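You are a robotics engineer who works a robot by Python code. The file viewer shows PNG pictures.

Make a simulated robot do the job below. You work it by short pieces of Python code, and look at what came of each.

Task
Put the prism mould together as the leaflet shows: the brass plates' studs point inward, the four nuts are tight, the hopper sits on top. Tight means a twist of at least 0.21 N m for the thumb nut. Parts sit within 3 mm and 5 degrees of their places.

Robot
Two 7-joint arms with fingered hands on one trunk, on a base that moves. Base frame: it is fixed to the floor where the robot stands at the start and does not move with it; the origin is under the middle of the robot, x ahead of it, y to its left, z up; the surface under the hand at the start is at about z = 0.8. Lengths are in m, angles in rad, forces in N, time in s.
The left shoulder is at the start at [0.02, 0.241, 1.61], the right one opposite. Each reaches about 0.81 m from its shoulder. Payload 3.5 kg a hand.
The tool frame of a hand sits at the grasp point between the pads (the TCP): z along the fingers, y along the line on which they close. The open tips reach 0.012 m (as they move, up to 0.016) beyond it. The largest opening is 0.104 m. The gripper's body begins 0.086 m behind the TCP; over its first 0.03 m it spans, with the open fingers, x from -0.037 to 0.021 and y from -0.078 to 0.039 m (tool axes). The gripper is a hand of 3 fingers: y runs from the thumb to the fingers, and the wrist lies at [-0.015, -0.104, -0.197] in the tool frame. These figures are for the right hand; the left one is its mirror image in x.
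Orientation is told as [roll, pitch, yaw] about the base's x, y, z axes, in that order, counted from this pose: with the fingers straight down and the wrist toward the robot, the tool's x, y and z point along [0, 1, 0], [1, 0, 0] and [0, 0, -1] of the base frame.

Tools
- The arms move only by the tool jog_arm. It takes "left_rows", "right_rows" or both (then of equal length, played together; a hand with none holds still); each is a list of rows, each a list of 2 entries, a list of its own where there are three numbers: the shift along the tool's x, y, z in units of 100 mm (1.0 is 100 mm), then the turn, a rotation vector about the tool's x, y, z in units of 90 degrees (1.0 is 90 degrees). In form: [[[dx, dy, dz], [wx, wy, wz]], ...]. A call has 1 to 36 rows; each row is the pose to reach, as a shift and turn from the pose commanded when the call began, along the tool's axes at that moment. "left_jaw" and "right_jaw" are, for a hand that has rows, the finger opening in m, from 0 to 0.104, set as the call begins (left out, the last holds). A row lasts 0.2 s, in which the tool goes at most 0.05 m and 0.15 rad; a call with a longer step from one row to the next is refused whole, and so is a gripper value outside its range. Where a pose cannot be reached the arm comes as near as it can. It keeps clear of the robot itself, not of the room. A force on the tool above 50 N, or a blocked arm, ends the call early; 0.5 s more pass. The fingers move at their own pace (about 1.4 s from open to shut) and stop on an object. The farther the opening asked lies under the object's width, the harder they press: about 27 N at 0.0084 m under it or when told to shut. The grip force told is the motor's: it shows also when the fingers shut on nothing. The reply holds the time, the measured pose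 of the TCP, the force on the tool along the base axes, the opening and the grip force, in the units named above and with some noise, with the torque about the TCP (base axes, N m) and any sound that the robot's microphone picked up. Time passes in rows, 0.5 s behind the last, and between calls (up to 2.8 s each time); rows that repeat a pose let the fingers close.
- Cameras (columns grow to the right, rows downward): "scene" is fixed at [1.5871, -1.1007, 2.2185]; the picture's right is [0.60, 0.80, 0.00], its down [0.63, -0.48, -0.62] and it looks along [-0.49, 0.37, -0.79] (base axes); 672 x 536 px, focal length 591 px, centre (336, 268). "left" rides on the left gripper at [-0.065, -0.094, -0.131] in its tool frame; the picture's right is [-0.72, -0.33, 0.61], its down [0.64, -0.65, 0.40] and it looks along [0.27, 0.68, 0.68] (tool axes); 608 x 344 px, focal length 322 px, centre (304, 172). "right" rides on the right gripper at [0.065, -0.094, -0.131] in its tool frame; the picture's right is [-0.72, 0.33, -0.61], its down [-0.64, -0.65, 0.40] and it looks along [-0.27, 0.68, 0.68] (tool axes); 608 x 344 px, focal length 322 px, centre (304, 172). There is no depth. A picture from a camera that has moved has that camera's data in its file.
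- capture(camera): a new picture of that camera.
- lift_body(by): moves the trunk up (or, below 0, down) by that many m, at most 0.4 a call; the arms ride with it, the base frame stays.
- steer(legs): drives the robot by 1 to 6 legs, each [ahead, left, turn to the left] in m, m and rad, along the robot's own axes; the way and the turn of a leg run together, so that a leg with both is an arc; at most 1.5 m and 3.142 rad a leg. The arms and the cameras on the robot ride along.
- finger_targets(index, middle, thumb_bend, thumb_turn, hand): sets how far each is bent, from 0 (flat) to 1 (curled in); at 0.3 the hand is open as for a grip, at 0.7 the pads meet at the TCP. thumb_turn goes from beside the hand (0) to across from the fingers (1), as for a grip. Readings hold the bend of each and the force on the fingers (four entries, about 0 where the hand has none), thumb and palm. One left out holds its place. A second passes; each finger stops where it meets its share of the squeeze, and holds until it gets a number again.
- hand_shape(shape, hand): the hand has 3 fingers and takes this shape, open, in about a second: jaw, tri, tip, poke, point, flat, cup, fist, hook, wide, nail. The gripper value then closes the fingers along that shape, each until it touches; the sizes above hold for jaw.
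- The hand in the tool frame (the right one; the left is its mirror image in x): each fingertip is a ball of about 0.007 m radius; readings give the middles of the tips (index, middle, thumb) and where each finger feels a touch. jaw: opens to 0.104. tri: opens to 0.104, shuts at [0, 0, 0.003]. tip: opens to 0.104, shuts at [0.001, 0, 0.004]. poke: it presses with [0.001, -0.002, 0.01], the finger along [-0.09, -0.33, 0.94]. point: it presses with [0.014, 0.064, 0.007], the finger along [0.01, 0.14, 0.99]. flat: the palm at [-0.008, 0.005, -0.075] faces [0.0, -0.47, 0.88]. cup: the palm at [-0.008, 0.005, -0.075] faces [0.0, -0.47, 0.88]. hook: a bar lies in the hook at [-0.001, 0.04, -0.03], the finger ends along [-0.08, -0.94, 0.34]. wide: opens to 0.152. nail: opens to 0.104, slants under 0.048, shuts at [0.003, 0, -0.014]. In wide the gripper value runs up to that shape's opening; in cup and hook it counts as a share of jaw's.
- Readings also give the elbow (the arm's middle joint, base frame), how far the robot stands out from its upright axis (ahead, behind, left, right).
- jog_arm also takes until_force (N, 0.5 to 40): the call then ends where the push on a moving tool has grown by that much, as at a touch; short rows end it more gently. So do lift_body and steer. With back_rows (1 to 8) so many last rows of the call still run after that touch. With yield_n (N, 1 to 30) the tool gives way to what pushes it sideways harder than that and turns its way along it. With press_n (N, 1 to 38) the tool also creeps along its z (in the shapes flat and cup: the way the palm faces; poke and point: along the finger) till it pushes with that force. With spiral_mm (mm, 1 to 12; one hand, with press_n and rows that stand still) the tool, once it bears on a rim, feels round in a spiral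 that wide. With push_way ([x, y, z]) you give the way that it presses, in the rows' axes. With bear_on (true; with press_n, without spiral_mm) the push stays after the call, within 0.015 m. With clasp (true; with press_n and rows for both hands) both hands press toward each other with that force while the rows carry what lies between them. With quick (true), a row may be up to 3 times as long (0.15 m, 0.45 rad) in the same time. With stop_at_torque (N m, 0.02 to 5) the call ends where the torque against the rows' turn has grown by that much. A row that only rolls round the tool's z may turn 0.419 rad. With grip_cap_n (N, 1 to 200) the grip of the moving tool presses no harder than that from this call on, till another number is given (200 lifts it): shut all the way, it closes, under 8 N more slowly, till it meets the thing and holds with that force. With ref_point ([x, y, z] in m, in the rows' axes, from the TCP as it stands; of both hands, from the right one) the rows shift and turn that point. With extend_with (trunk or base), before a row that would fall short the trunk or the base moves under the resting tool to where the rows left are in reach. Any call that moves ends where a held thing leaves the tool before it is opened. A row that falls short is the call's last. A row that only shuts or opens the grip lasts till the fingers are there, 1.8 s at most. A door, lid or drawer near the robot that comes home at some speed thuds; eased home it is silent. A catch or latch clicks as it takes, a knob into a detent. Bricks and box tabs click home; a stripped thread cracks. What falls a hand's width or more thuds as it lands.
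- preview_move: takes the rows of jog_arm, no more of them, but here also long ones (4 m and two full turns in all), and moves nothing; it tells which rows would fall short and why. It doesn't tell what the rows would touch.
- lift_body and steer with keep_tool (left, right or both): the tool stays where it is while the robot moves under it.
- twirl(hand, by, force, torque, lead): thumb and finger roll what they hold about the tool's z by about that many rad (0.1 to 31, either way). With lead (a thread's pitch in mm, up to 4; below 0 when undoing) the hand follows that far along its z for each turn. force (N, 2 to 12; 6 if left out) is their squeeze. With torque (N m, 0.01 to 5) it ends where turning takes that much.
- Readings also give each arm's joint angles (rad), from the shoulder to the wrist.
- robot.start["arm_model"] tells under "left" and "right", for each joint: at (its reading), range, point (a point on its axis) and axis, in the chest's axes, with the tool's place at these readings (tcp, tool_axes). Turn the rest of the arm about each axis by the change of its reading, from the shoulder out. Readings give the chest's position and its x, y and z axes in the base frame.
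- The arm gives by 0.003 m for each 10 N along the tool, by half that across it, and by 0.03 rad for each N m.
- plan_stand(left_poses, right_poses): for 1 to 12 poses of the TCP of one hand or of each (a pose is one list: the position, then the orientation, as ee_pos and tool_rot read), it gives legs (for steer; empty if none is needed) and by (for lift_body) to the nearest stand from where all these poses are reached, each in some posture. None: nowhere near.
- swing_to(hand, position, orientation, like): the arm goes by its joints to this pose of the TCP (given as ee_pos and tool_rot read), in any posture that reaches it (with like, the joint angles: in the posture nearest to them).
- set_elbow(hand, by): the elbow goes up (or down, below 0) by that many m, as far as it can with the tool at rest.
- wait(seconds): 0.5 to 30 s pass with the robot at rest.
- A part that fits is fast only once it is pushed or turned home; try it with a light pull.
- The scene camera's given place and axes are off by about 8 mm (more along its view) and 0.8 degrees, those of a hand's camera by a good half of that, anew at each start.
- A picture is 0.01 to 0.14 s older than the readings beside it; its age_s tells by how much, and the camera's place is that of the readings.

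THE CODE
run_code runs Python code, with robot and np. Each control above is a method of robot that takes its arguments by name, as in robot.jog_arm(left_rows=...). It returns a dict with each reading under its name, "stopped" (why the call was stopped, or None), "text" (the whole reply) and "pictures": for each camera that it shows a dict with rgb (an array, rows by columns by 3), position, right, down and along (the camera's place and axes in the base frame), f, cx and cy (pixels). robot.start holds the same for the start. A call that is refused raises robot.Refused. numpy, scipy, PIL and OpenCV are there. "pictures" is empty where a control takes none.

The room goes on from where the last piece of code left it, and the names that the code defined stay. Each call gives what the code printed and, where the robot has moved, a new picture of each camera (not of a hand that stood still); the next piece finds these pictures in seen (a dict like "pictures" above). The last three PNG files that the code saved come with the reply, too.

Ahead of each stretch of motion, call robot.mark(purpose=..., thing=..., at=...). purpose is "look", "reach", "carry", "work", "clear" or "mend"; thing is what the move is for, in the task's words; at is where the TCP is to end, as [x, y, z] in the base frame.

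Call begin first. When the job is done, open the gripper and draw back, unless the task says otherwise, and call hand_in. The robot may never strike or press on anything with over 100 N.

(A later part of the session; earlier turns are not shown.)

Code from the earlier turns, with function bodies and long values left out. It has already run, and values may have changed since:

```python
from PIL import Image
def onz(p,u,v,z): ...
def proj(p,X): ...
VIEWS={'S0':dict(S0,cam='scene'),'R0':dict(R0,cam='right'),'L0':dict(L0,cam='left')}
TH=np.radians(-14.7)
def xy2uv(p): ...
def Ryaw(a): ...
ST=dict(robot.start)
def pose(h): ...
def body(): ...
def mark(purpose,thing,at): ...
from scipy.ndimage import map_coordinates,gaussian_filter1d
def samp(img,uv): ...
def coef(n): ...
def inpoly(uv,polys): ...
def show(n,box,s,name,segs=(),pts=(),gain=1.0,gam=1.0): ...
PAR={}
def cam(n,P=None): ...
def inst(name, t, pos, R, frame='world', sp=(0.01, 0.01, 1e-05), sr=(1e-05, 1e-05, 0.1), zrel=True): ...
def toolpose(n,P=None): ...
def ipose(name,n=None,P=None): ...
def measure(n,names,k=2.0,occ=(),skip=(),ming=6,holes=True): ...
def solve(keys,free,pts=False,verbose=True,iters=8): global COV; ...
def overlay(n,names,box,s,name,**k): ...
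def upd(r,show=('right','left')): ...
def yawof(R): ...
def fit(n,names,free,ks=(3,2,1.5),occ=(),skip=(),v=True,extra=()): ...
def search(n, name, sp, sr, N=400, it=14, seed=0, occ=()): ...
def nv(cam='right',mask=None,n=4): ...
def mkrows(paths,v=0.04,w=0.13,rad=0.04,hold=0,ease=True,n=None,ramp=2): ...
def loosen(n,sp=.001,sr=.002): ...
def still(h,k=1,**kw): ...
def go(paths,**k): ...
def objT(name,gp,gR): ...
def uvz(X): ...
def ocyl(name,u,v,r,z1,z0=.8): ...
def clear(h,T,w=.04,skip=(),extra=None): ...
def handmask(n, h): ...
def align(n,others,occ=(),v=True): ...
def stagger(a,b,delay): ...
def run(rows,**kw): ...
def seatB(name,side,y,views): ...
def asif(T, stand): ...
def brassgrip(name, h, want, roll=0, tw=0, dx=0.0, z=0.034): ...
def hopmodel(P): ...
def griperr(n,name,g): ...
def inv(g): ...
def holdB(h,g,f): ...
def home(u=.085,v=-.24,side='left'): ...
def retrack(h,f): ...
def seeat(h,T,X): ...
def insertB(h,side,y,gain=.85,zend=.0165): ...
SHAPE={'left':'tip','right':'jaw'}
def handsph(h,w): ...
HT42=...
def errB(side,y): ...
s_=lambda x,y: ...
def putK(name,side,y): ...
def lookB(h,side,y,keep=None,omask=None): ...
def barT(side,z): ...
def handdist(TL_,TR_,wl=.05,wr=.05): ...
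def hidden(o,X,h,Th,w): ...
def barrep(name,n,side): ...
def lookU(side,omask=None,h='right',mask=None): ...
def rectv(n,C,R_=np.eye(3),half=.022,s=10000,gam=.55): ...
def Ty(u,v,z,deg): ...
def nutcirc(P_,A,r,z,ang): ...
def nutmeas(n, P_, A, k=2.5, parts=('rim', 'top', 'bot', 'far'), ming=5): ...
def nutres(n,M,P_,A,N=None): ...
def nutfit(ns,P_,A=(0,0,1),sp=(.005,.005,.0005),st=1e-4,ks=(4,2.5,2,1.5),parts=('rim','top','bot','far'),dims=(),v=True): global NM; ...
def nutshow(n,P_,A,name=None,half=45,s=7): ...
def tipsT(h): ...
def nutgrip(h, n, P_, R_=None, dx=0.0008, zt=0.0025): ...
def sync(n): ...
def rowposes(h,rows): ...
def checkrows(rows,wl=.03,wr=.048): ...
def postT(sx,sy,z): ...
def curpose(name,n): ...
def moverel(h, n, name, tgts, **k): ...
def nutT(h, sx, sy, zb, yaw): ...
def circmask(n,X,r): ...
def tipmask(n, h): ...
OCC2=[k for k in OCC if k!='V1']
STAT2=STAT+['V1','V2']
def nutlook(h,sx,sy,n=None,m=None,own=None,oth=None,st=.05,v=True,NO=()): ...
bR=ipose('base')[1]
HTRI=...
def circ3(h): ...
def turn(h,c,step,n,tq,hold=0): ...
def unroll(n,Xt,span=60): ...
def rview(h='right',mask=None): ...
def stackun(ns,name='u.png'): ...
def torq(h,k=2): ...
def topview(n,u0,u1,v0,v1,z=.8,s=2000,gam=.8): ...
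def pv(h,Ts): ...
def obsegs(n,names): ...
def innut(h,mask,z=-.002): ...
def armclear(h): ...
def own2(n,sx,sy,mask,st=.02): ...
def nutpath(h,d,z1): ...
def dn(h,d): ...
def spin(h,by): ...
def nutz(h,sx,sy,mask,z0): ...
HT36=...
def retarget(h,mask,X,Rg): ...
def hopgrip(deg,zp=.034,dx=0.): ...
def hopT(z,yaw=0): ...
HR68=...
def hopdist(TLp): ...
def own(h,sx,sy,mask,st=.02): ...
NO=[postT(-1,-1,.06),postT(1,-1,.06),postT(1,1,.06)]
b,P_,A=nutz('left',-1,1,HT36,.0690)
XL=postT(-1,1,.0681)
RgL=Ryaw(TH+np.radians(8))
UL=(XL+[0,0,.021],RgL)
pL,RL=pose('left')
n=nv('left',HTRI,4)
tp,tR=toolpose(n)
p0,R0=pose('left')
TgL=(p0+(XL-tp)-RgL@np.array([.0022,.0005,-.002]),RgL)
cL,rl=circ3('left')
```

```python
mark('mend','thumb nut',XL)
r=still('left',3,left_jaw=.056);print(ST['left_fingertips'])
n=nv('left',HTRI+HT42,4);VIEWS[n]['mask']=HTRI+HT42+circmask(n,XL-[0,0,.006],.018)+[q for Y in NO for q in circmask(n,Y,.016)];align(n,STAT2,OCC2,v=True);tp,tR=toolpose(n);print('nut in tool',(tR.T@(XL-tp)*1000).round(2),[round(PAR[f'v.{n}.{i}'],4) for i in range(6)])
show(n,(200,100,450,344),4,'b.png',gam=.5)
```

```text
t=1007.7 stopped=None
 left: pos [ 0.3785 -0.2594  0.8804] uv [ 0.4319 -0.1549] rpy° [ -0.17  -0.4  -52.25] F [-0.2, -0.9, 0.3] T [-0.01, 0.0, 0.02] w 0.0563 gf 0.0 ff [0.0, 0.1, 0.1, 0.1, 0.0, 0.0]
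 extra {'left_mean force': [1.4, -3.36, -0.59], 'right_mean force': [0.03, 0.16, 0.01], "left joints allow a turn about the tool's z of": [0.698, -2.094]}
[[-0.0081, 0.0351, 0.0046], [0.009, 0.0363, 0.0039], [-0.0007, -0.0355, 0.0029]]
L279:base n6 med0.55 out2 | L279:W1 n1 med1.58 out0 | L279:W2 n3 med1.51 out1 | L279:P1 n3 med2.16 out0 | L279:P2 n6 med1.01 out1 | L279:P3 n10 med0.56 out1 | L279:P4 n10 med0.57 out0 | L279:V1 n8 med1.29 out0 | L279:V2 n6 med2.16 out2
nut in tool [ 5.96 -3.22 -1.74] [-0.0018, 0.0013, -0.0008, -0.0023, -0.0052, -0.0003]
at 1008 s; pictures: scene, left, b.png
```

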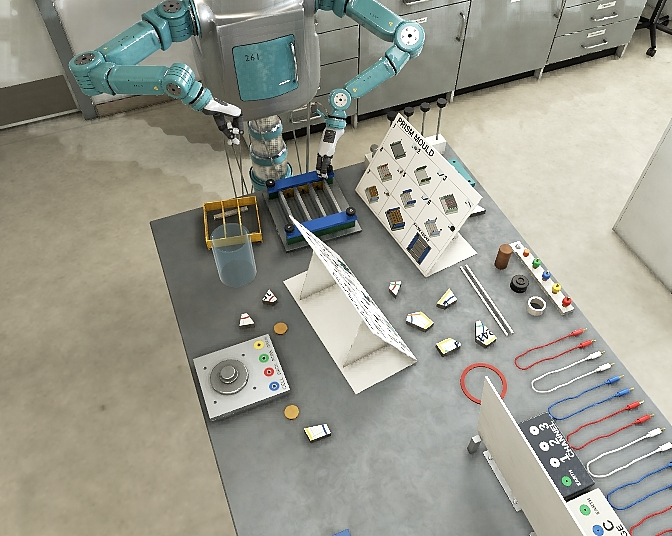

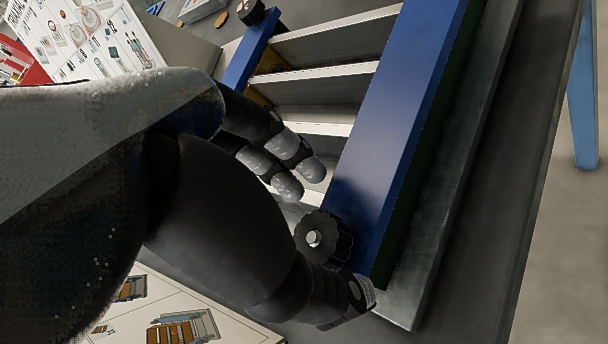

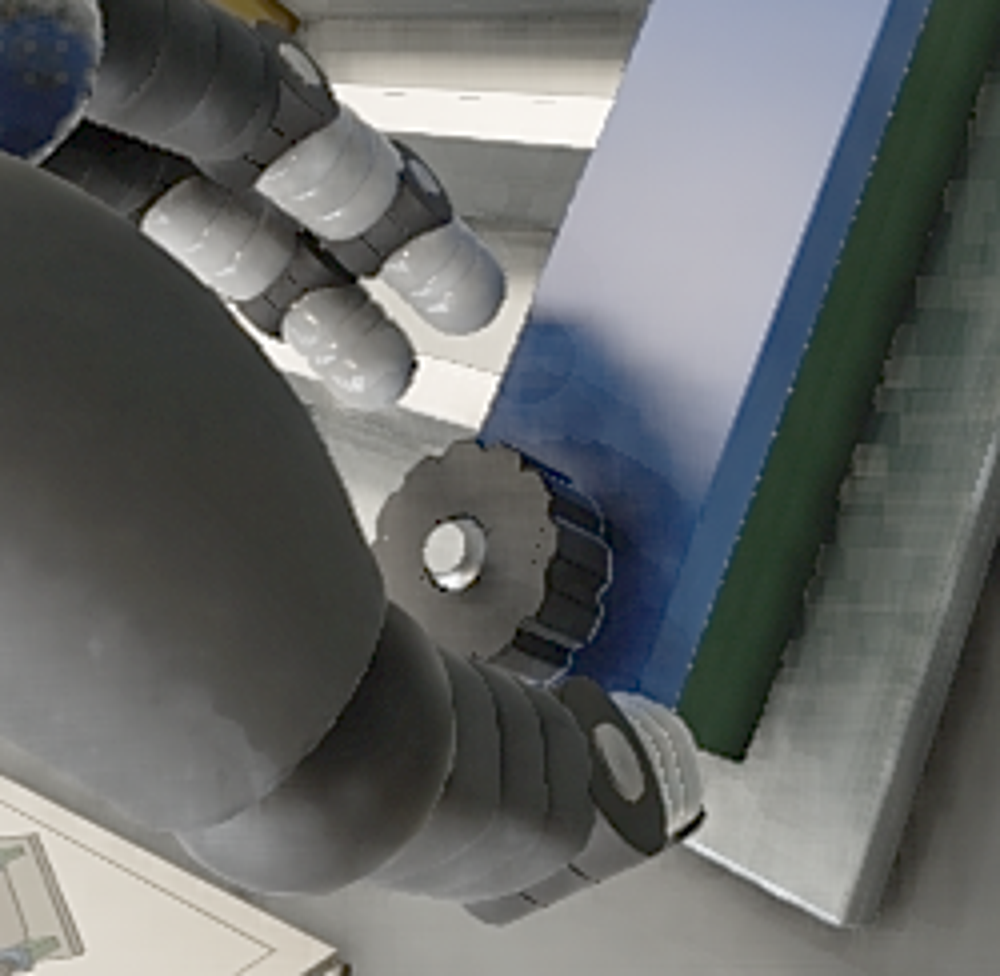

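```python
RgL=Ryaw(TH+np.radians(-10));p0,R0=pose('left');TgL=(p0+(XL-tp)-RgL@np.array([.0005,0,-.002]),RgL)
r=go({'left':[TgL]},v=.003,w=.1,left_jaw=.046)
n=nv('left',HTRI+HT42,4);VIEWS[n]['mask']=HTRI+HT42+circmask(n,XL-[0,0,.006],.018)+[q for Y in NO for q in circmask(n,Y,.016)];align(n,STAT2,OCC2,v=False);tp,tR=toolpose(n);print('nut in tool',(tR.T@(XL-tp)*1000).round(2))
r=still('left',4,left_jaw=0,grip_cap_n=24);cL,rl=circ3('left');print(cL,rl)
```

```text
t=1009.3 stopped=None
 left: pos [ 0.3824 -0.2492  0.8808] uv [ 0.4331 -0.144 ] rpy° [  0.11   0.11 -24.52] F [-0.5, 0.4, -0.5] T [-0.04, 0.0, -0.01] w 0.0457 gf 0.1 ff [0.1, 0.0, 0.1, 0.0, 0.0, 0.1]
 extra {"left joints allow a turn about the tool's z of": [1.047, -1.745]}
nut in tool [-2.95  1.78 -1.56]
t=1011.4 stopped=None
 left: pos [ 0.3829 -0.2487  0.8804] uv [ 0.4335 -0.1434] rpy° [  0.17   0.   -24.52] F [1.1, 1.5, 0.6] T [-0.01, -0.03, 0.06] w 0.0188 gf 19.7 ff [10.0, 7.4, 0.0, 0.0, 17.3, 0.1]
 extra {'left_mean force': [0.41, -0.22, 0.15], 'left_touch': [[-0.01, 0.0144, 0.0042], [0.006, 0.0106, 0.0029], [-0.0009, -0.0125, 0.0028]], 'right_mean force': [-0.15, 0.0, -0.08], "left joints allow a turn about the tool's z of": [1.047, -1.745]}
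[-0.0047  0.0012] 0.014221933828867633
at 1011 s; pictures: scene, left
```

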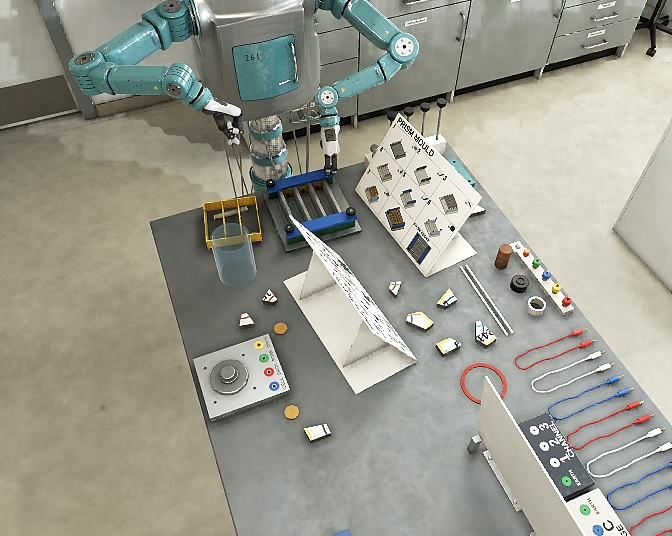

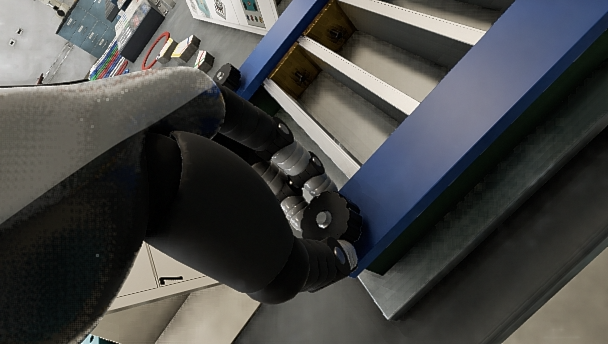

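```python
mark('work','thumb nut',pose('left')[0])
r=turn('left',np.array([-.004,.0012]),.018,18,.25)
print(circ3('left') if None not in ST['left_touch'] else None)
torq('left',1)
```

```text
t=1016.3 stopped=None
 left: pos [ 0.3844 -0.248   0.8791] uv [ 0.4347 -0.1423] rpy° [  0.46   0.4  -42.4 ] F [2.8, 7.2, 2.1] T [0.0, 0.03, 0.15] w 0.0085 gf 24.7 ff [14.4, 9.3, 0.0, 0.0, 24.8, 0.0]
 extra {'left_touch': [[-0.0102, 0.0138, 0.0054], [0.0049, 0.009, 0.0065], [-0.0004, -0.0127, 0.0032]], "left joints allow a turn about the tool's z of": [0.873, -1.92]}
turned 0.312 tips [[-0.0102, 0.0151, 0.0053], [0.0092, 0.0067, 0.0031], [0.0, -0.0135, 0.0026]] []
(array([-0.0062,  0.0002]), np.float64(0.014159959596813475))
t=1016.8 stopped=None
 extra {'left_mean force': [1.2, 6.93, 1.04], 'left_touch': [[-0.0089, 0.0142, 0.0054], [0.0054, 0.009, 0.0072], [0.0, -0.0125, 0.0027]], 'right_mean force': [0.23, -0.29, -0.13]}
torque z [0.17] mean force [1.2, 6.93, 1.04]
at 1017 s; pictures: scene, left
```

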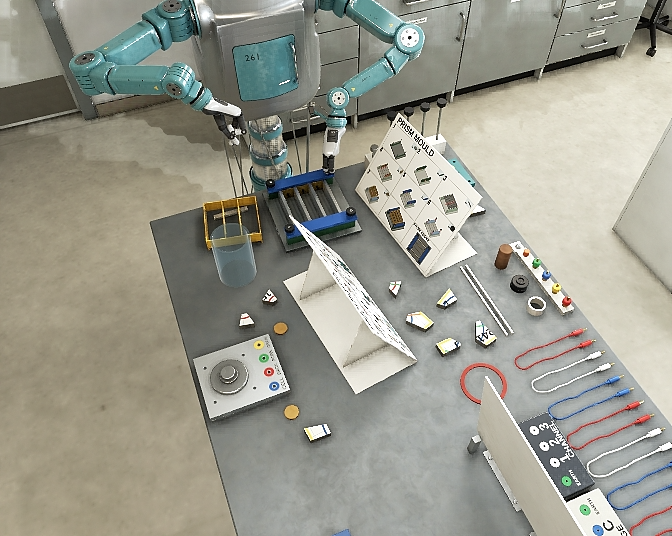

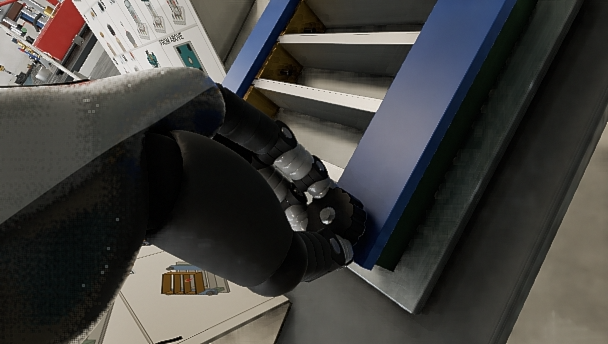

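```python
def lview():
    n=nv('left',HTRI+HT42,6);VIEWS[n]['mask']=HTRI+HT42+circmask(n,XL-[0,0,.006],.018)+[q for Y in NO for q in circmask(n,Y,.016)];align(n,STAT2,OCC2,v=False);tp,tR=toolpose(n);print(n,'nut in tool',(tR.T@(XL-tp)*1000).round(2));return n,tp,tR
mark('mend','thumb nut',XL)
r=still('left',2,left_jaw=.05)
n,tp,tR=lview()
def topflat(n):return rectv(n,XL,np.eye(3),half=.019,s=10000,gam=.5)
I=np.hstack([topflat(q) for q in['L278','L279','L280',n]]);Image.fromarray(I).save('n.png')
```

```text
t=1019.5 stopped=None
 left: pos [ 0.386  -0.2477  0.8792] uv [ 0.4362 -0.1416] rpy° [  0.29   0.4  -42.51] F [-0.3, 0.1, -0.1] T [-0.01, -0.01, 0.0] w 0.0508 gf 0.0 ff [0.0, 0.0, 0.0, 0.1, 0.0, 0.0]
 extra {'left_mean force': [1.2, 1.85, 0.19], 'right_mean force': [-0.02, -0.04, -0.03], "left joints allow a turn about the tool's z of": [0.873, -2.094]}
L281 nut in tool [-7.14  1.27 -3.31]
at 1020 s; pictures: scene, left, n.png
```

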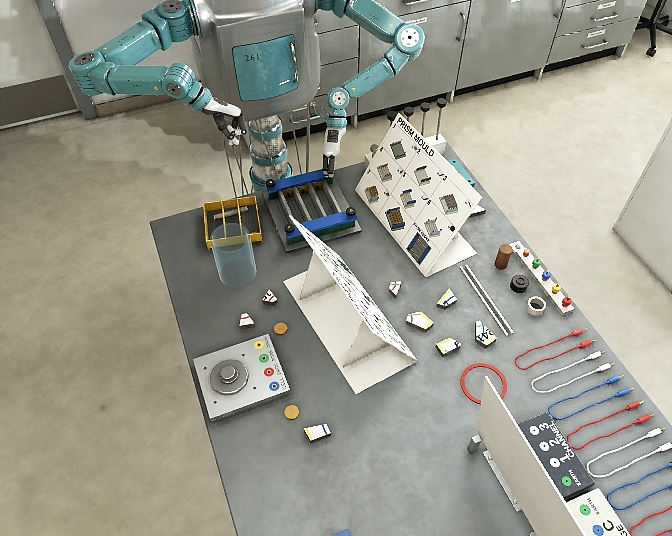

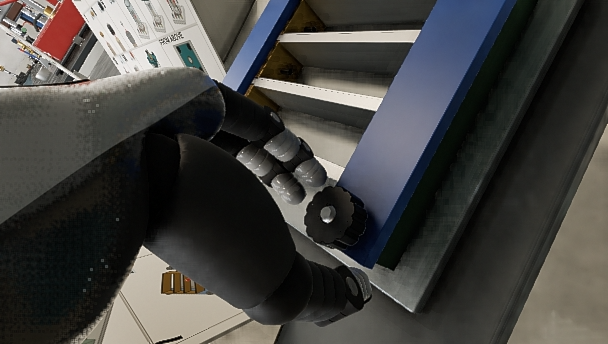

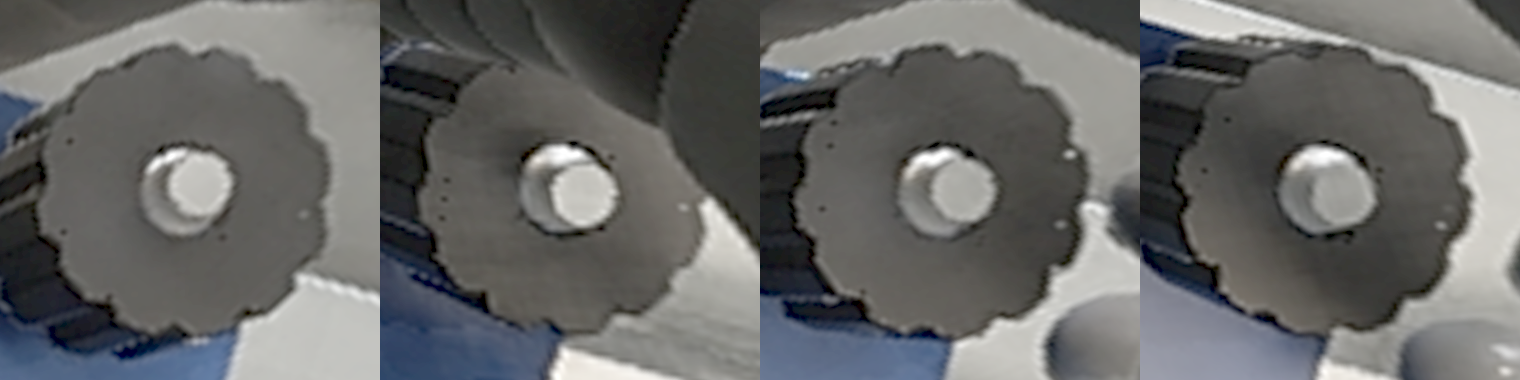

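```python
def phase(n,X,mask):
    VIEWS[n]['mask']=mask;P_,A=nutfit([n],X,sp=(.001,.001,.0002),parts=('top','bot','far'),v=False);c=cam(n)
    ang=np.radians(np.arange(0,360,1.5));rr=np.arange(.0115,.0175,.0001);out=[]
    for t in ang:
        Y=P_+rr[:,None]*np.array([np.cos(t),np.sin(t),0]);uv=proj(c,Y)
        if inpoly(uv[[10,45]],mask).any():continue
        g=np.abs(gaussian_filter1d(samp(coef(n),uv).mean(1),3,order=1,mode='nearest'));j=g[12:48].argmax()+12
        if g[j]>.35:out.append((t,rr[j]))
    t,r_=np.array(out).T;B=np.stack([np.ones_like(t),np.cos(t),np.sin(t),np.cos(12*t),np.sin(12*t)],1);x=np.linalg.lstsq(B,r_,rcond=None)[0]
    print(n,len(t),'lobe at',round(np.degrees(np.arctan2(x[4],x[3]))/12%30,1),'amp mm',round(np.hypot(x[3],x[4])*1000,2))
for q,m in[('L278',HTRI),('L279',HT42),('L280',HT42),('L281',HT42)]:phase(q,XL,m)
print('far left');
for q in ['L249','L251','L253','L256','L257','L258']:
    if q in VIEWS:print(q,VIEWS[q]['t'],uvz(VIEWS[q]['tool'][0]))
```

```text
L278 240 lobe at 11.1 amp mm 0.31
L279 117 lobe at 6.0 amp mm 0.55
L280 228 lobe at 7.5 amp mm 0.41
L281 240 lobe at 20.2 amp mm 0.42
far left
L249 None [ 0.6412 -0.1544  0.8786]
L251 None [ 0.6408 -0.1522  0.904 ]
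L253 None [ 0.6405 -0.1536  0.8797]
L257 None [ 0.6388 -0.156   0.8793]
L258 None [ 0.6387 -0.1561  0.8793]
at 1020 s; pictures: none, as the robot has not moved
```

```python
p0,R0=pose('left');RgL=Ryaw(np.arctan2(R0[1,1],R0[0,1]));TgL=(p0+(XL-tp)-RgL@np.array([.0012,0,-.0022]),RgL)
r=go({'left':[TgL]},v=.003,left_jaw=.044)
n,tp,tR=lview()
```

```text
t=1022.7 stopped=None
 left: pos [ 0.3788 -0.2553  0.8792] uv [ 0.4312 -0.1508] rpy° [ -0.11   0.   -42.97] F [0.5, 0.3, -0.5] T [0.02, 0.03, -0.01] w 0.0425 gf 0.1 ff [0.0, 0.1, 0.1, 0.1, 0.1, 0.0]
 extra {"left joints allow a turn about the tool's z of": [0.873, -1.92]}
L282 nut in tool [ 3.61  0.31 -1.92]
at 1023 s; pictures: scene, left
```

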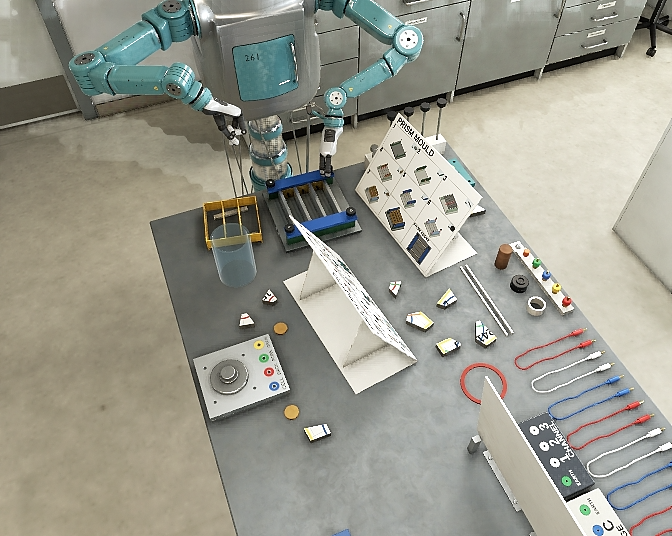

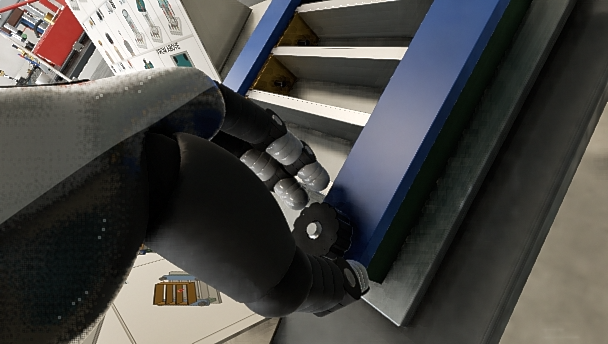

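```python
mark('work','thumb nut',pose('left')[0])
r=still('left',4,left_jaw=0,grip_cap_n=24);cL,rl=circ3('left');print(cL,rl);T0=ST['left_torque'][2]
r=turn('left',np.array([.003,.0]),.018,15,float(np.clip(.28-.7*T0,.2,.33)))
print(circ3('left') if None not in ST['left_touch'] else None)
```

```text
t=1024.8 stopped=None
 left: pos [ 0.3783 -0.2556  0.8808] uv [ 0.4308 -0.1512] rpy° [ -0.11  -0.11 -43.2 ] F [-0.9, -1.3, -0.3] T [-0.03, -0.01, -0.13] w 0.0169 gf 24.0 ff [9.9, 12.6, 0.1, 0.0, 21.7, 0.0]
 extra {'left_mean force': [-0.19, -0.83, 0.06], 'left_touch': [[-0.0043, 0.009, 0.0038], [0.0087, 0.0129, 0.0041], [0.0005, -0.0151, 0.0032]], 'right_mean force': [0.06, 0.14, -0.08], "left joints allow a turn about the tool's z of": [0.873, -1.92]}
[ 0.0059 -0.0015] 0.014653889326981848
t=1028.1 stopped=None
 left: pos [ 0.3787 -0.2563  0.8803] uv [ 0.4313 -0.1518] rpy° [  0.11  -0.46 -58.04] F [2.2, -0.2, 0.1] T [-0.04, -0.04, 0.15] w 0.0166 gf 24.1 ff [9.7, 14.5, 0.0, 0.0, 23.4, 0.1]
 extra {'left_touch': [[-0.0059, 0.009, 0.0036], [0.0081, 0.0116, 0.0042], [-0.0019, -0.014, 0.0022]], "left joints allow a turn about the tool's z of": [0.524, -2.269]}
turned 0.259 tips [[-0.008, 0.013, 0.0042], [0.0091, 0.0165, 0.0038], [-0.0033, -0.0185, 0.0037]] []
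(array([ 0.0032, -0.0013]), np.float64(0.013742804650398035))
at 1028 s; pictures: scene, left
```

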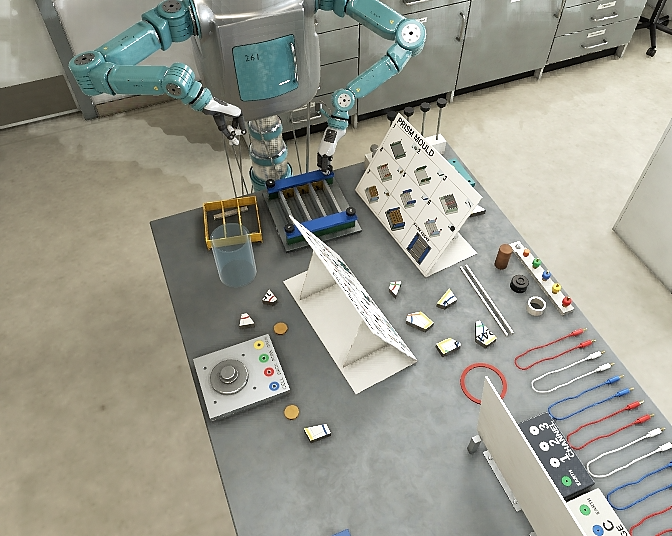

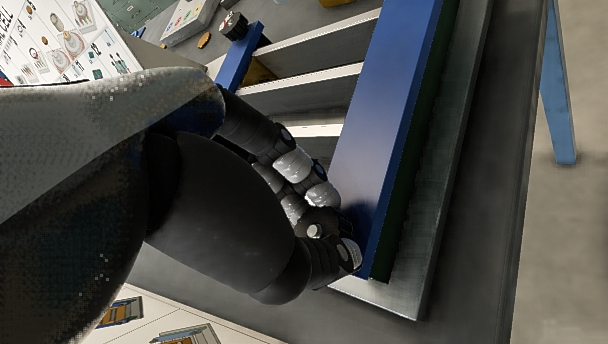

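```python
print(armclear('left'),clear('left',(pose('left')[0],Ryaw(TH+np.radians(-58))),.03,skip=('post','bar','wall')))
r=turn('left',np.array([.003,-.001]),.018,12,.14)
print(circ3('left') if None not in ST['left_touch'] else None,armclear('left'))
```

```text
[(0.0794, 'knob0', 22), (0.099, 'leaf1', 22), (0.1007, 'rod0', 22)] [(0.0898, 'knob0', 17), (0.0988, 'leaf1', 17), (0.1098, 'rod0', 17)]
t=1033.0 stopped=None
 left: pos [ 0.3743 -0.2539  0.8813] uv [ 0.4265 -0.1506] rpy° [ -0.17  -0.23 -70.7 ] F [-6.1, 0.2, 0.8] T [-0.04, 0.01, 0.02] w 0.0104 gf 24.0 ff [7.0, 13.3, 0.0, 0.0, 20.9, 0.1]
 extra {'left_touch': [[-0.0055, 0.0053, 0.0072], [0.0107, 0.0136, 0.0042], [0.0036, -0.0127, 0.0024]], "left joints allow a turn about the tool's z of": [0.349, -2.443]}
turned 0.221 tips [[-0.0094, 0.0049, 0.0024], [0.01, 0.0143, 0.0052], [0.0022, -0.0148, 0.0023]] []
(array([0.0072, 0.0004]), np.float64(0.013620954308070938)) [(0.0752, 'knob0', 22), (0.0851, 'leaf1', 22), (0.0963, 'rod0', 22)]
at 1033 s; pictures: scene, left
```

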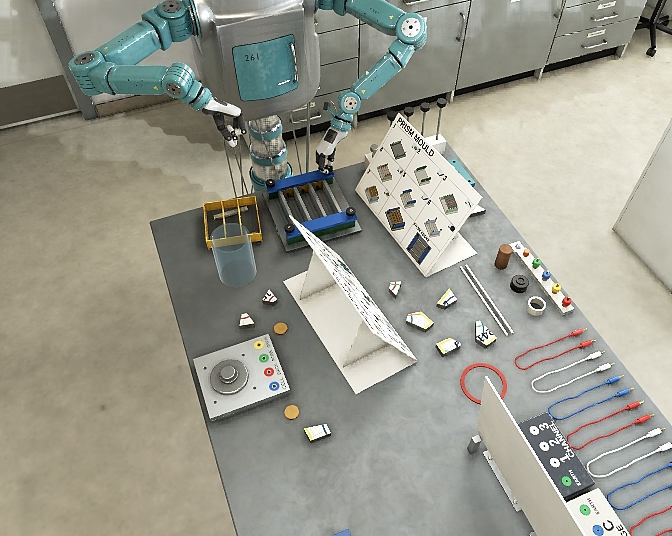

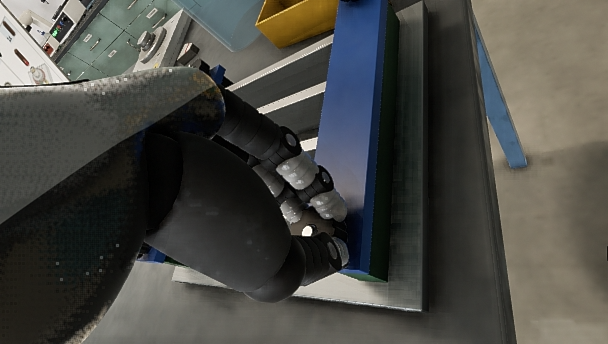

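```python
mark('mend','thumb nut',XL)
r=still('left',3,left_jaw=.05)
n,tp,tR=lview()
for q in['L281','L282',n]:phase(q,XL,HT42)
I=np.hstack([topflat(q) for q in['L281','L282',n]]);Image.fromarray(I).save('n.png')
VIEWS[n]['mask']=HT42;P_,A=nutfit([n],XL,sp=(.0002,.0002,.003),parts=('top','bot','far'),v=False);print((bR.T@(P_-postT(-1,1,0))*1000).round(2));body()
```

```text
t=1035.8 stopped=None
 left: pos [ 0.3739 -0.2549  0.8806] uv [ 0.4263 -0.1517] rpy° [ -0.06  -0.17 -70.82] F [-0.5, 0.2, 0.4] T [0.0, 0.0, -0.03] w 0.0505 gf 0.1 ff [0.0, 0.0, 0.0, 0.0, 0.1, 0.0]
 extra {'left_mean force': [-0.61, 0.02, 0.03], 'right_mean force': [-0.04, -0.16, -0.12], "left joints allow a turn about the tool's z of": [0.349, -2.443]}
L283 nut in tool [ 8.1   0.68 -1.6 ]
L281 240 lobe at 20.2 amp mm 0.42
L282 133 lobe at 21.0 amp mm 0.48
L283 113 lobe at 15.7 amp mm 0.47
[ 0.12  0.12 67.94]
base uv [ 0.0487 -0.251 ] hd -14.84 chest [ 0.0761 -0.2528] 1.2907 [[0.9648, -0.2538, -0.0688], [0.2544, 0.9671, 0.0], [0.0665, -0.0175, 0.9976]] out [0.453, 0.24, 0.498, 0.573] trunk [-0.386, 0.368]
  right q [1.461, 1.147, -1.281, 2.1, 1.693, -0.998, -0.733] elbow [ 0.2434 -0.7568] 1.2706
  left q [1.442, 0.74, -2.124, 2.019, 0.504, -0.527, 0.908] elbow [0.3292 0.1729] 1.2284
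at 1036 s; pictures: scene, left, n.png
```

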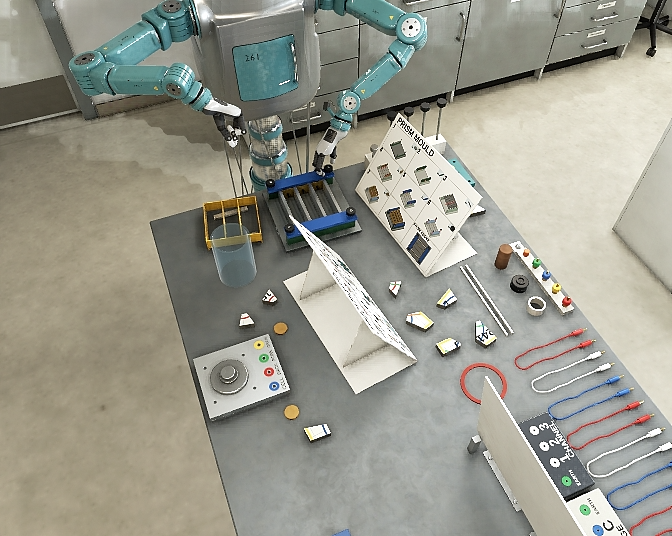

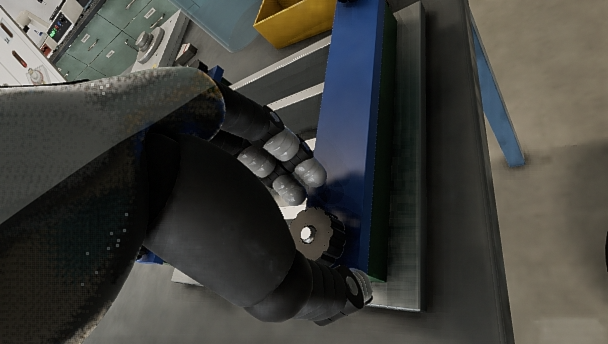

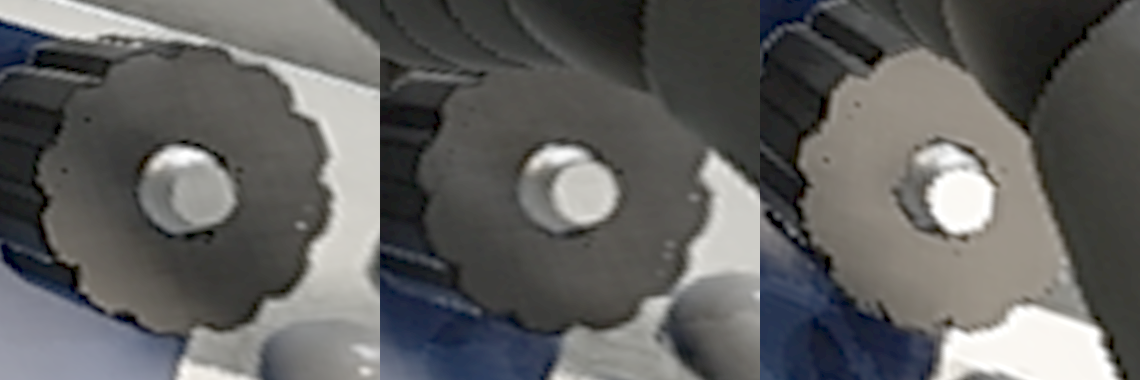

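```python
p0,R0=pose('left');RgL=Ryaw(TH+np.radians(-6));TgL=(p0+(XL-tp)-RgL@np.array([.0025,0,-.0025]),RgL)
r=go({'left':[TgL]},v=.003,w=.12,left_jaw=.044)
n,tp,tR=lview()
```

```text
t=1040.2 stopped=None
 left: pos [ 0.3855 -0.2555  0.879 ] uv [ 0.4377 -0.1493] rpy° [  0.06  -0.11 -20.4 ] F [-0.6, -0.4, -0.1] T [-0.01, 0.01, 0.02] w 0.0441 gf 0.0 ff [0.1, 0.0, 0.0, 0.0, 0.1, 0.0]
 extra {"left joints allow a turn about the tool's z of": [1.222, -1.571]}
L284 nut in tool [ 1.12 -4.53 -2.2 ]
at 1040 s; pictures: scene, left
```

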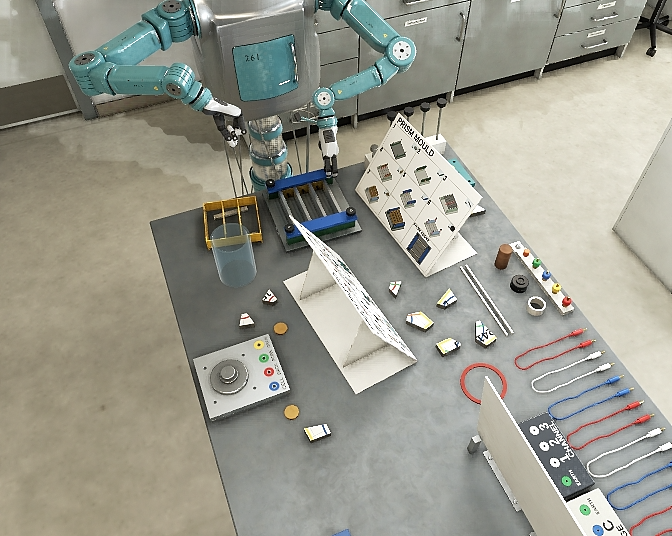

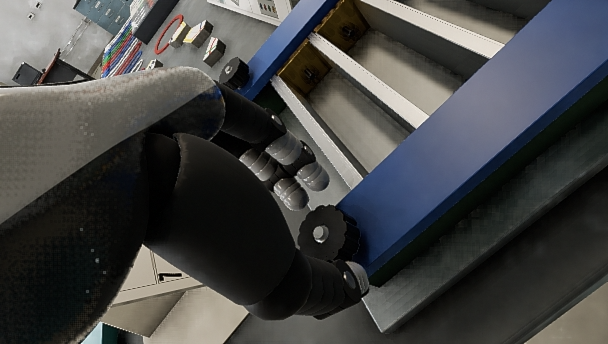

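```python
p0,R0=pose('left');RgL=Ryaw(TH+np.radians(-9));TgL=(p0+R0@np.array([0,-.003,0]),RgL)
r=go({'left':[TgL]},v=.0015,w=.03,ramp=1)
n,tp,tR=lview()
```

```text
t=1043.4 stopped=None
 left: pos [ 0.3831 -0.2536  0.8797] uv [ 0.4349 -0.1481] rpy° [  0.23  -0.06 -23.78] F [-0.3, -0.4, -0.1] T [-0.02, 0.0, -0.02] w 0.0441 gf 0.0 ff [0.0, 0.1, 0.1, 0.0, 0.0, 0.0]
 extra {"left joints allow a turn about the tool's z of": [1.222, -1.745]}
L285 nut in tool [ 1.54 -1.13 -1.81]
at 1044 s; pictures: scene, left
```

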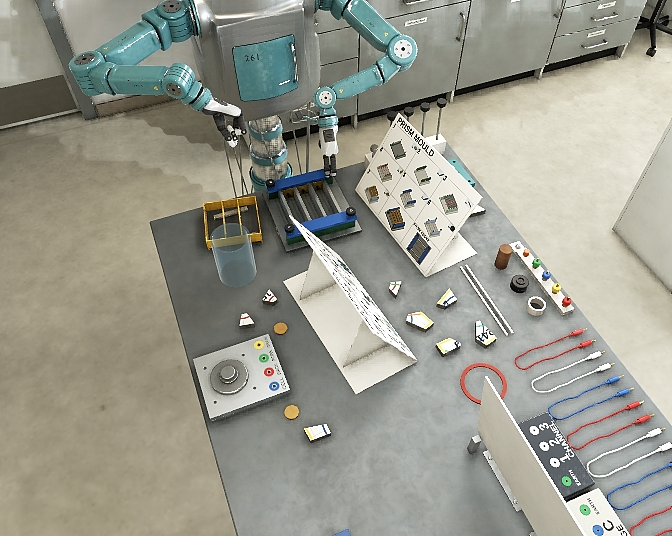

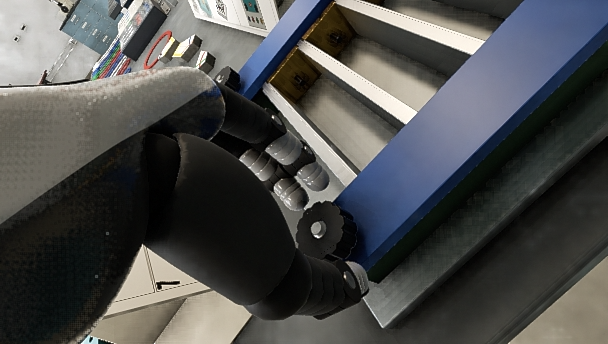

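```python
mark('work','thumb nut',pose('left')[0])
r=still('left',3,left_jaw=0,grip_cap_n=24);T0=ST['left_torque'][2]
r=turn('left',np.array([.0015,-.001]),.026,10,float(np.clip(.27-.7*T0,.2,.33)))
print(circ3('left') if None not in ST['left_touch'] else None)
```

```text
t=1045.3 stopped=None
 left: pos [ 0.3825 -0.2543  0.8785] uv [ 0.4345 -0.1489] rpy° [  0.23  -0.06 -23.78] F [0.8, -1.1, -0.1] T [-0.02, 0.01, 0.02] w 0.0211 gf 16.9 ff [7.0, 8.0, 0.0, 0.0, 13.4, 0.1]
 extra {'left_mean force': [0.21, -0.27, 0.22], 'left_touch': [[-0.0064, 0.0085, 0.0038], [0.008, 0.0094, 0.0043], [0.0006, -0.0169, 0.0039]], 'right_mean force': [0.11, -0.02, -0.03], "left joints allow a turn about the tool's z of": [1.222, -1.745]}
t=1048.4 stopped=stopped in row 8 (left hand): the torque grew by the amount asked; the commanded pose is now the measured one
 left: pos [ 0.382  -0.2543  0.8785] uv [ 0.434 -0.149] rpy° [  0.23   0.   -33.69] F [-0.3, -1.7, 0.3] T [-0.01, 0.0, 0.29] w 0.0178 gf 24.1 ff [10.7, 11.8, 0.0, 0.0, 24.6, 0.1]
 extra {'left_touch': [[-0.008, 0.0087, 0.0043], [0.0075, 0.0101, 0.0032], [-0.0001, -0.017, 0.0035]], "left joints allow a turn about the tool's z of": [1.047, -1.92], 'stopped in row 8 (left hand)': 'the torque grew by the amount asked; the commanded pose is now the measured one'}
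turned 0.173 tips [[-0.0094, 0.0124, 0.0038], [0.0109, 0.0139, 0.0031], [-0.0012, -0.0213, 0.0032]] []
(array([ 0.0008, -0.0026]), np.float64(0.014383212636324569))
at 1048 s; pictures: scene, left
```

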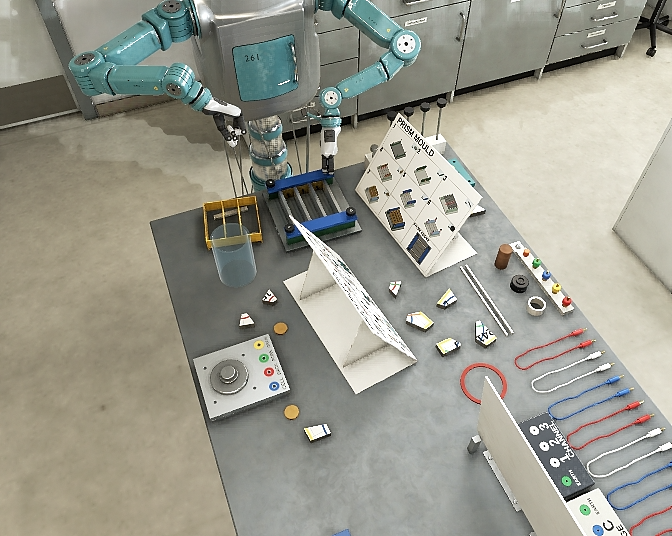

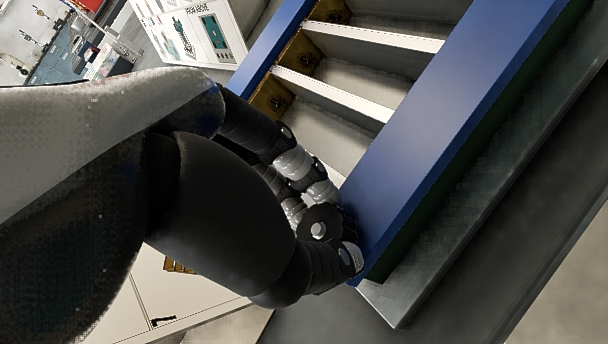

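```python
torq('left',1)
HRS=[[(608,122),(510,106),(428,86),(400,100),(345,145),(283,222),(283,252),(330,275),(360,282),(395,270),(462,245),(520,344),(608,344)]]
a=nv('right',HRS,6);VIEWS[a]['mask']=HRS+handmask(a,'left')+[q for Y in NO+[XL] for q in circmask(a,Y,.016)];align(a,STAT2,OCC2);print([round(PAR[f'v.{a}.{i}'],4) for i in range(6)])
c=cam(a);Hh=PAR['d.Hh']
P1=onz(c,66,178,.8+Hh);P2=onz(c,159,289,.8+Hh);print(uvz(P1),uvz(P2),np.linalg.norm(P1-P2))
ex=(P1-P2)/np.linalg.norm(P1-P2);ey=np.cross([0,0,1],ex);C=(P1+P2)/2+ey*PAR['d.Wh']/2;print(uvz(C))
inst('HF','hop',[C[0],C[1],0],np.stack([ex,ey,[0,0,1]],1),sp=(.005,.005,.002),sr=(.02,.02,.05))
search(a,'HF',(.002,.002,.001),(.005,.005,.02),N=800)
for k in(3,2,1.5):
    measure(a,['HF'],k);measure('S4',['HF'],min(k,2));solve([(a,'HF'),('S4','HF')],['o.HF.'],verbose=k==1.5)
p,R=ipose('HF');print(uvz(p),np.degrees(yawof(R)-TH),np.degrees(R[2,:2]))
overlay(a,['HF'],(0,130,260,344),4,'a.png',gam=.7);overlay('S4',['HF'],(190,185,280,260),10,'s.png',gam=.8)
```

```text
t=1050.9 stopped=None
 extra {'left_mean force': [-2.62, -2.79, 0.09], 'left_touch': [[-0.0059, 0.0094, 0.0034], [0.0091, 0.0105, 0.0046], [0.0013, -0.0167, 0.0022]], 'right_mean force': [0.03, -0.02, -0.01]}
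torque z [0.37] mean force [-2.62, -2.79, 0.09]
R286:base n11 med0.63 out0 | R286:W1 n6 med0.14 out0 | R286:W2 n3 med0.53 out0 | R286:P1 n8 med0.56 out0 | R286:P2 n8 med0.41 out0 | R286:P3 n9 med0.48 out1 | R286:P4 n14 med0.75 out1 | R286:V1 n9 med0.81 out0 | R286:V2 n8 med1.35 out3
[0.0014, 0.0007, -0.0008, -0.0002, 0.0005, -0.0025]
[ 0.4323 -0.4018  0.8445] [ 0.5924 -0.4336  0.8445] 0.16324839338413244
[ 0.496  -0.5002  0.8445]
R286:HF n30 med0.19 out0 | S4:HF n31 med0.68 out1
[ 0.4968 -0.4999  0.8016] 169.10264846703018 [-0.2769  0.1319]
at 1051 s; pictures: scene, a.png, s.png
```

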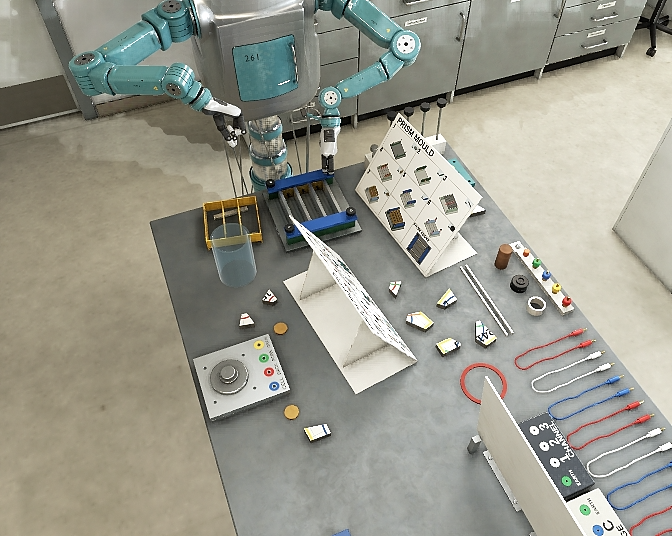

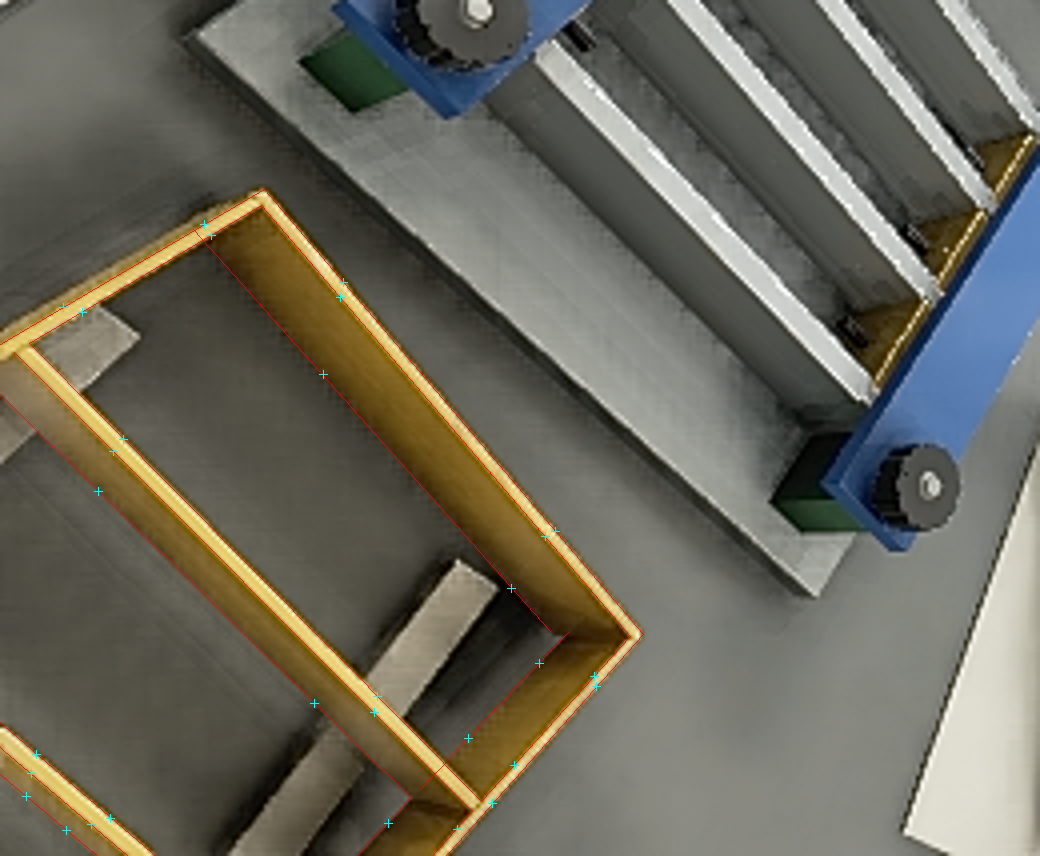

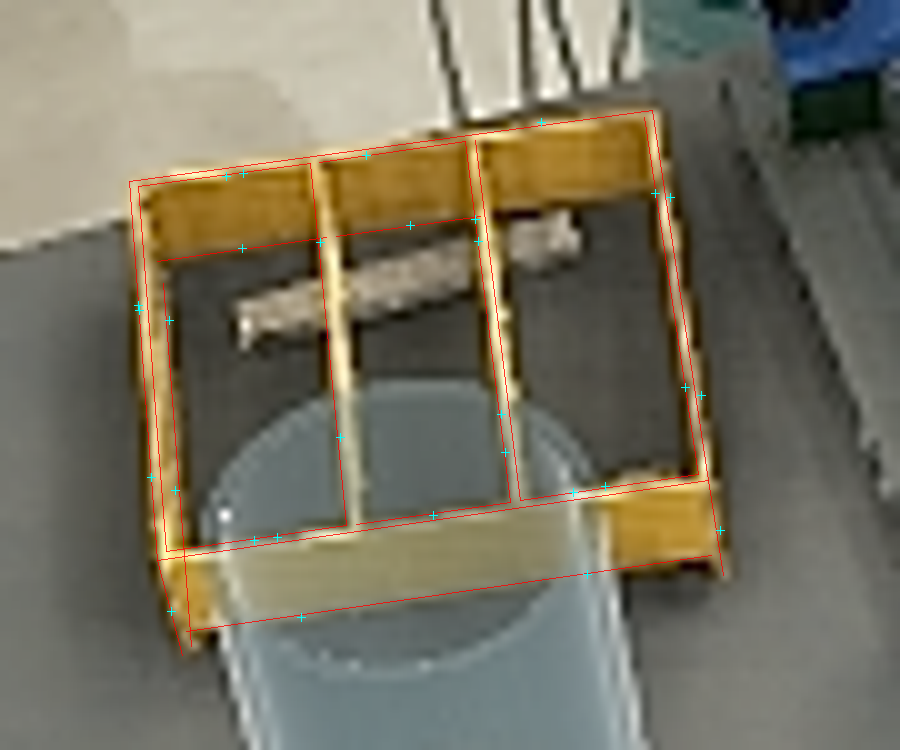

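```python
ocyl('nut-11',*xy2uv(XL),.015,.882,.863)
VL=Ty(.45,-.065,1.0,-45)
mark('clear','thumb nut',VL[0])
r=still('left',2,left_jaw=.046)
gH=hopgrip(20,zp=.0305);TH_=objT('HF',*gH);print(uvz(TH_[0]),clear('right',TH_,.068),clear('left',VL,.046))
pL,RL=pose('left');p0,R0=pose('right')
A_=mkrows({'left':[(pL+[0,0,.07],RL),VL]},rad=.04);B_=mkrows({'right':[(TH_[0]+[0,0,.11],TH_[1]),(TH_[0]+[0,0,.035],TH_[1])]},rad=.05)
rows=stagger(A_,B_,0);checkrows(rows,.046,.068)
mark('mend','hopper',TH_[0])
r=run(rows,right_jaw=.068);body();print(armclear('right'),armclear('left'))
a=nv('right',HR68);loosen(a,.001,.002);search(a,'HF',(.002,.002,.0005),(.002,.002,.01),N=600);fit(a,['HF'],['o.HF.']);T=griperr(a,'HF',gH)
overlay(a,['HF'],(0,0,400,344),3,'o.png',gam=.8)
```

```text
t=1052.5 stopped=None
 left: pos [ 0.3815 -0.2546  0.8797] uv [ 0.4336 -0.1495] rpy° [  0.23  -0.06 -34.15] F [-0.5, -0.8, -0.1] T [0.0, 0.03, 0.04] w 0.0471 gf 0.1 ff [0.1, 0.0, 0.0, 0.0, 0.1, 0.0]
 extra {'left_mean force': [-0.68, -0.58, -0.19], 'right_mean force': [-0.12, 0.04, -0.12], "left joints allow a turn about the tool's z of": [1.047, -1.92]}
[ 0.4955 -0.4996  0.8354] [(0.0847, 'bar-1', 4), (0.0919, 'nut-1-1', 4), (0.0921, 'wall-1', 4)] [(0.0753, 'leaf1', 10), (0.0832, 'knob0', 12), (0.1016, 'rod0', 12)]
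8 rows; hands apart 0.237 left (0.0106, 'nut-11', 10) right (0.0915, 'bar-1', 4)
t=1054.6 stopped=None
 left: pos [ 0.419  -0.1759  1.0003] uv [ 0.4499 -0.0638] rpy° [ -0.06   0.   -59.53] F [0.1, 0.0, 0.0] T [-0.02, 0.03, 0.01] w 0.0469 gf 0.1 ff [0.1, 0.0, 0.1, 0.0, 0.0, 0.1]
 right: pos [ 0.3523 -0.61    0.8714] uv [ 0.4956 -0.5006] rpy° [-20.11   0.06  64.23] F [0.7, -0.4, -0.5] T [0.02, 0.0, 0.04] w 0.0693 gf 0.0 ff [0.0, 0.1, 0.0, 0.0, 0.1, 0.0]
 extra {"left joints allow a turn about the tool's z of": [3.491, -2.269], "right joints allow a turn about the tool's z of": [0.0, -3.665]}
base uv [ 0.0487 -0.251 ] hd -14.84 chest [ 0.076  -0.2515] 1.2902 [[0.9648, -0.2537, -0.0696], [0.2544, 0.9671, -0.0001], [0.0673, -0.0176, 0.9976]] out [0.465, 0.24, 0.57, 0.56] trunk [-0.386, 0.368]
  right q [0.998, 1.087, -1.527, 1.773, 1.426, -0.429, -0.934] elbow [ 0.2259 -0.7462] 1.1895
  left q [1.614, 1.133, -1.895, 2.236, 1.018, -0.717, 0.534] elbow [0.246  0.2485] 1.2741
[(0.1235, 'beaker', 10), (0.2768, 'leaf2', 7), (0.3839, 'leaf1', 4)] [(0.0754, 'leaf1', 10), (0.085, 'knob0', 12), (0.1033, 'rod0', 12)]
R287:HF n37 med0.30 out1
HF to go in tool mm [13.68  1.89 33.87] [-0.06  0.04 -0.22]
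at 1055 s; pictures: scene, right, left, o.png
```

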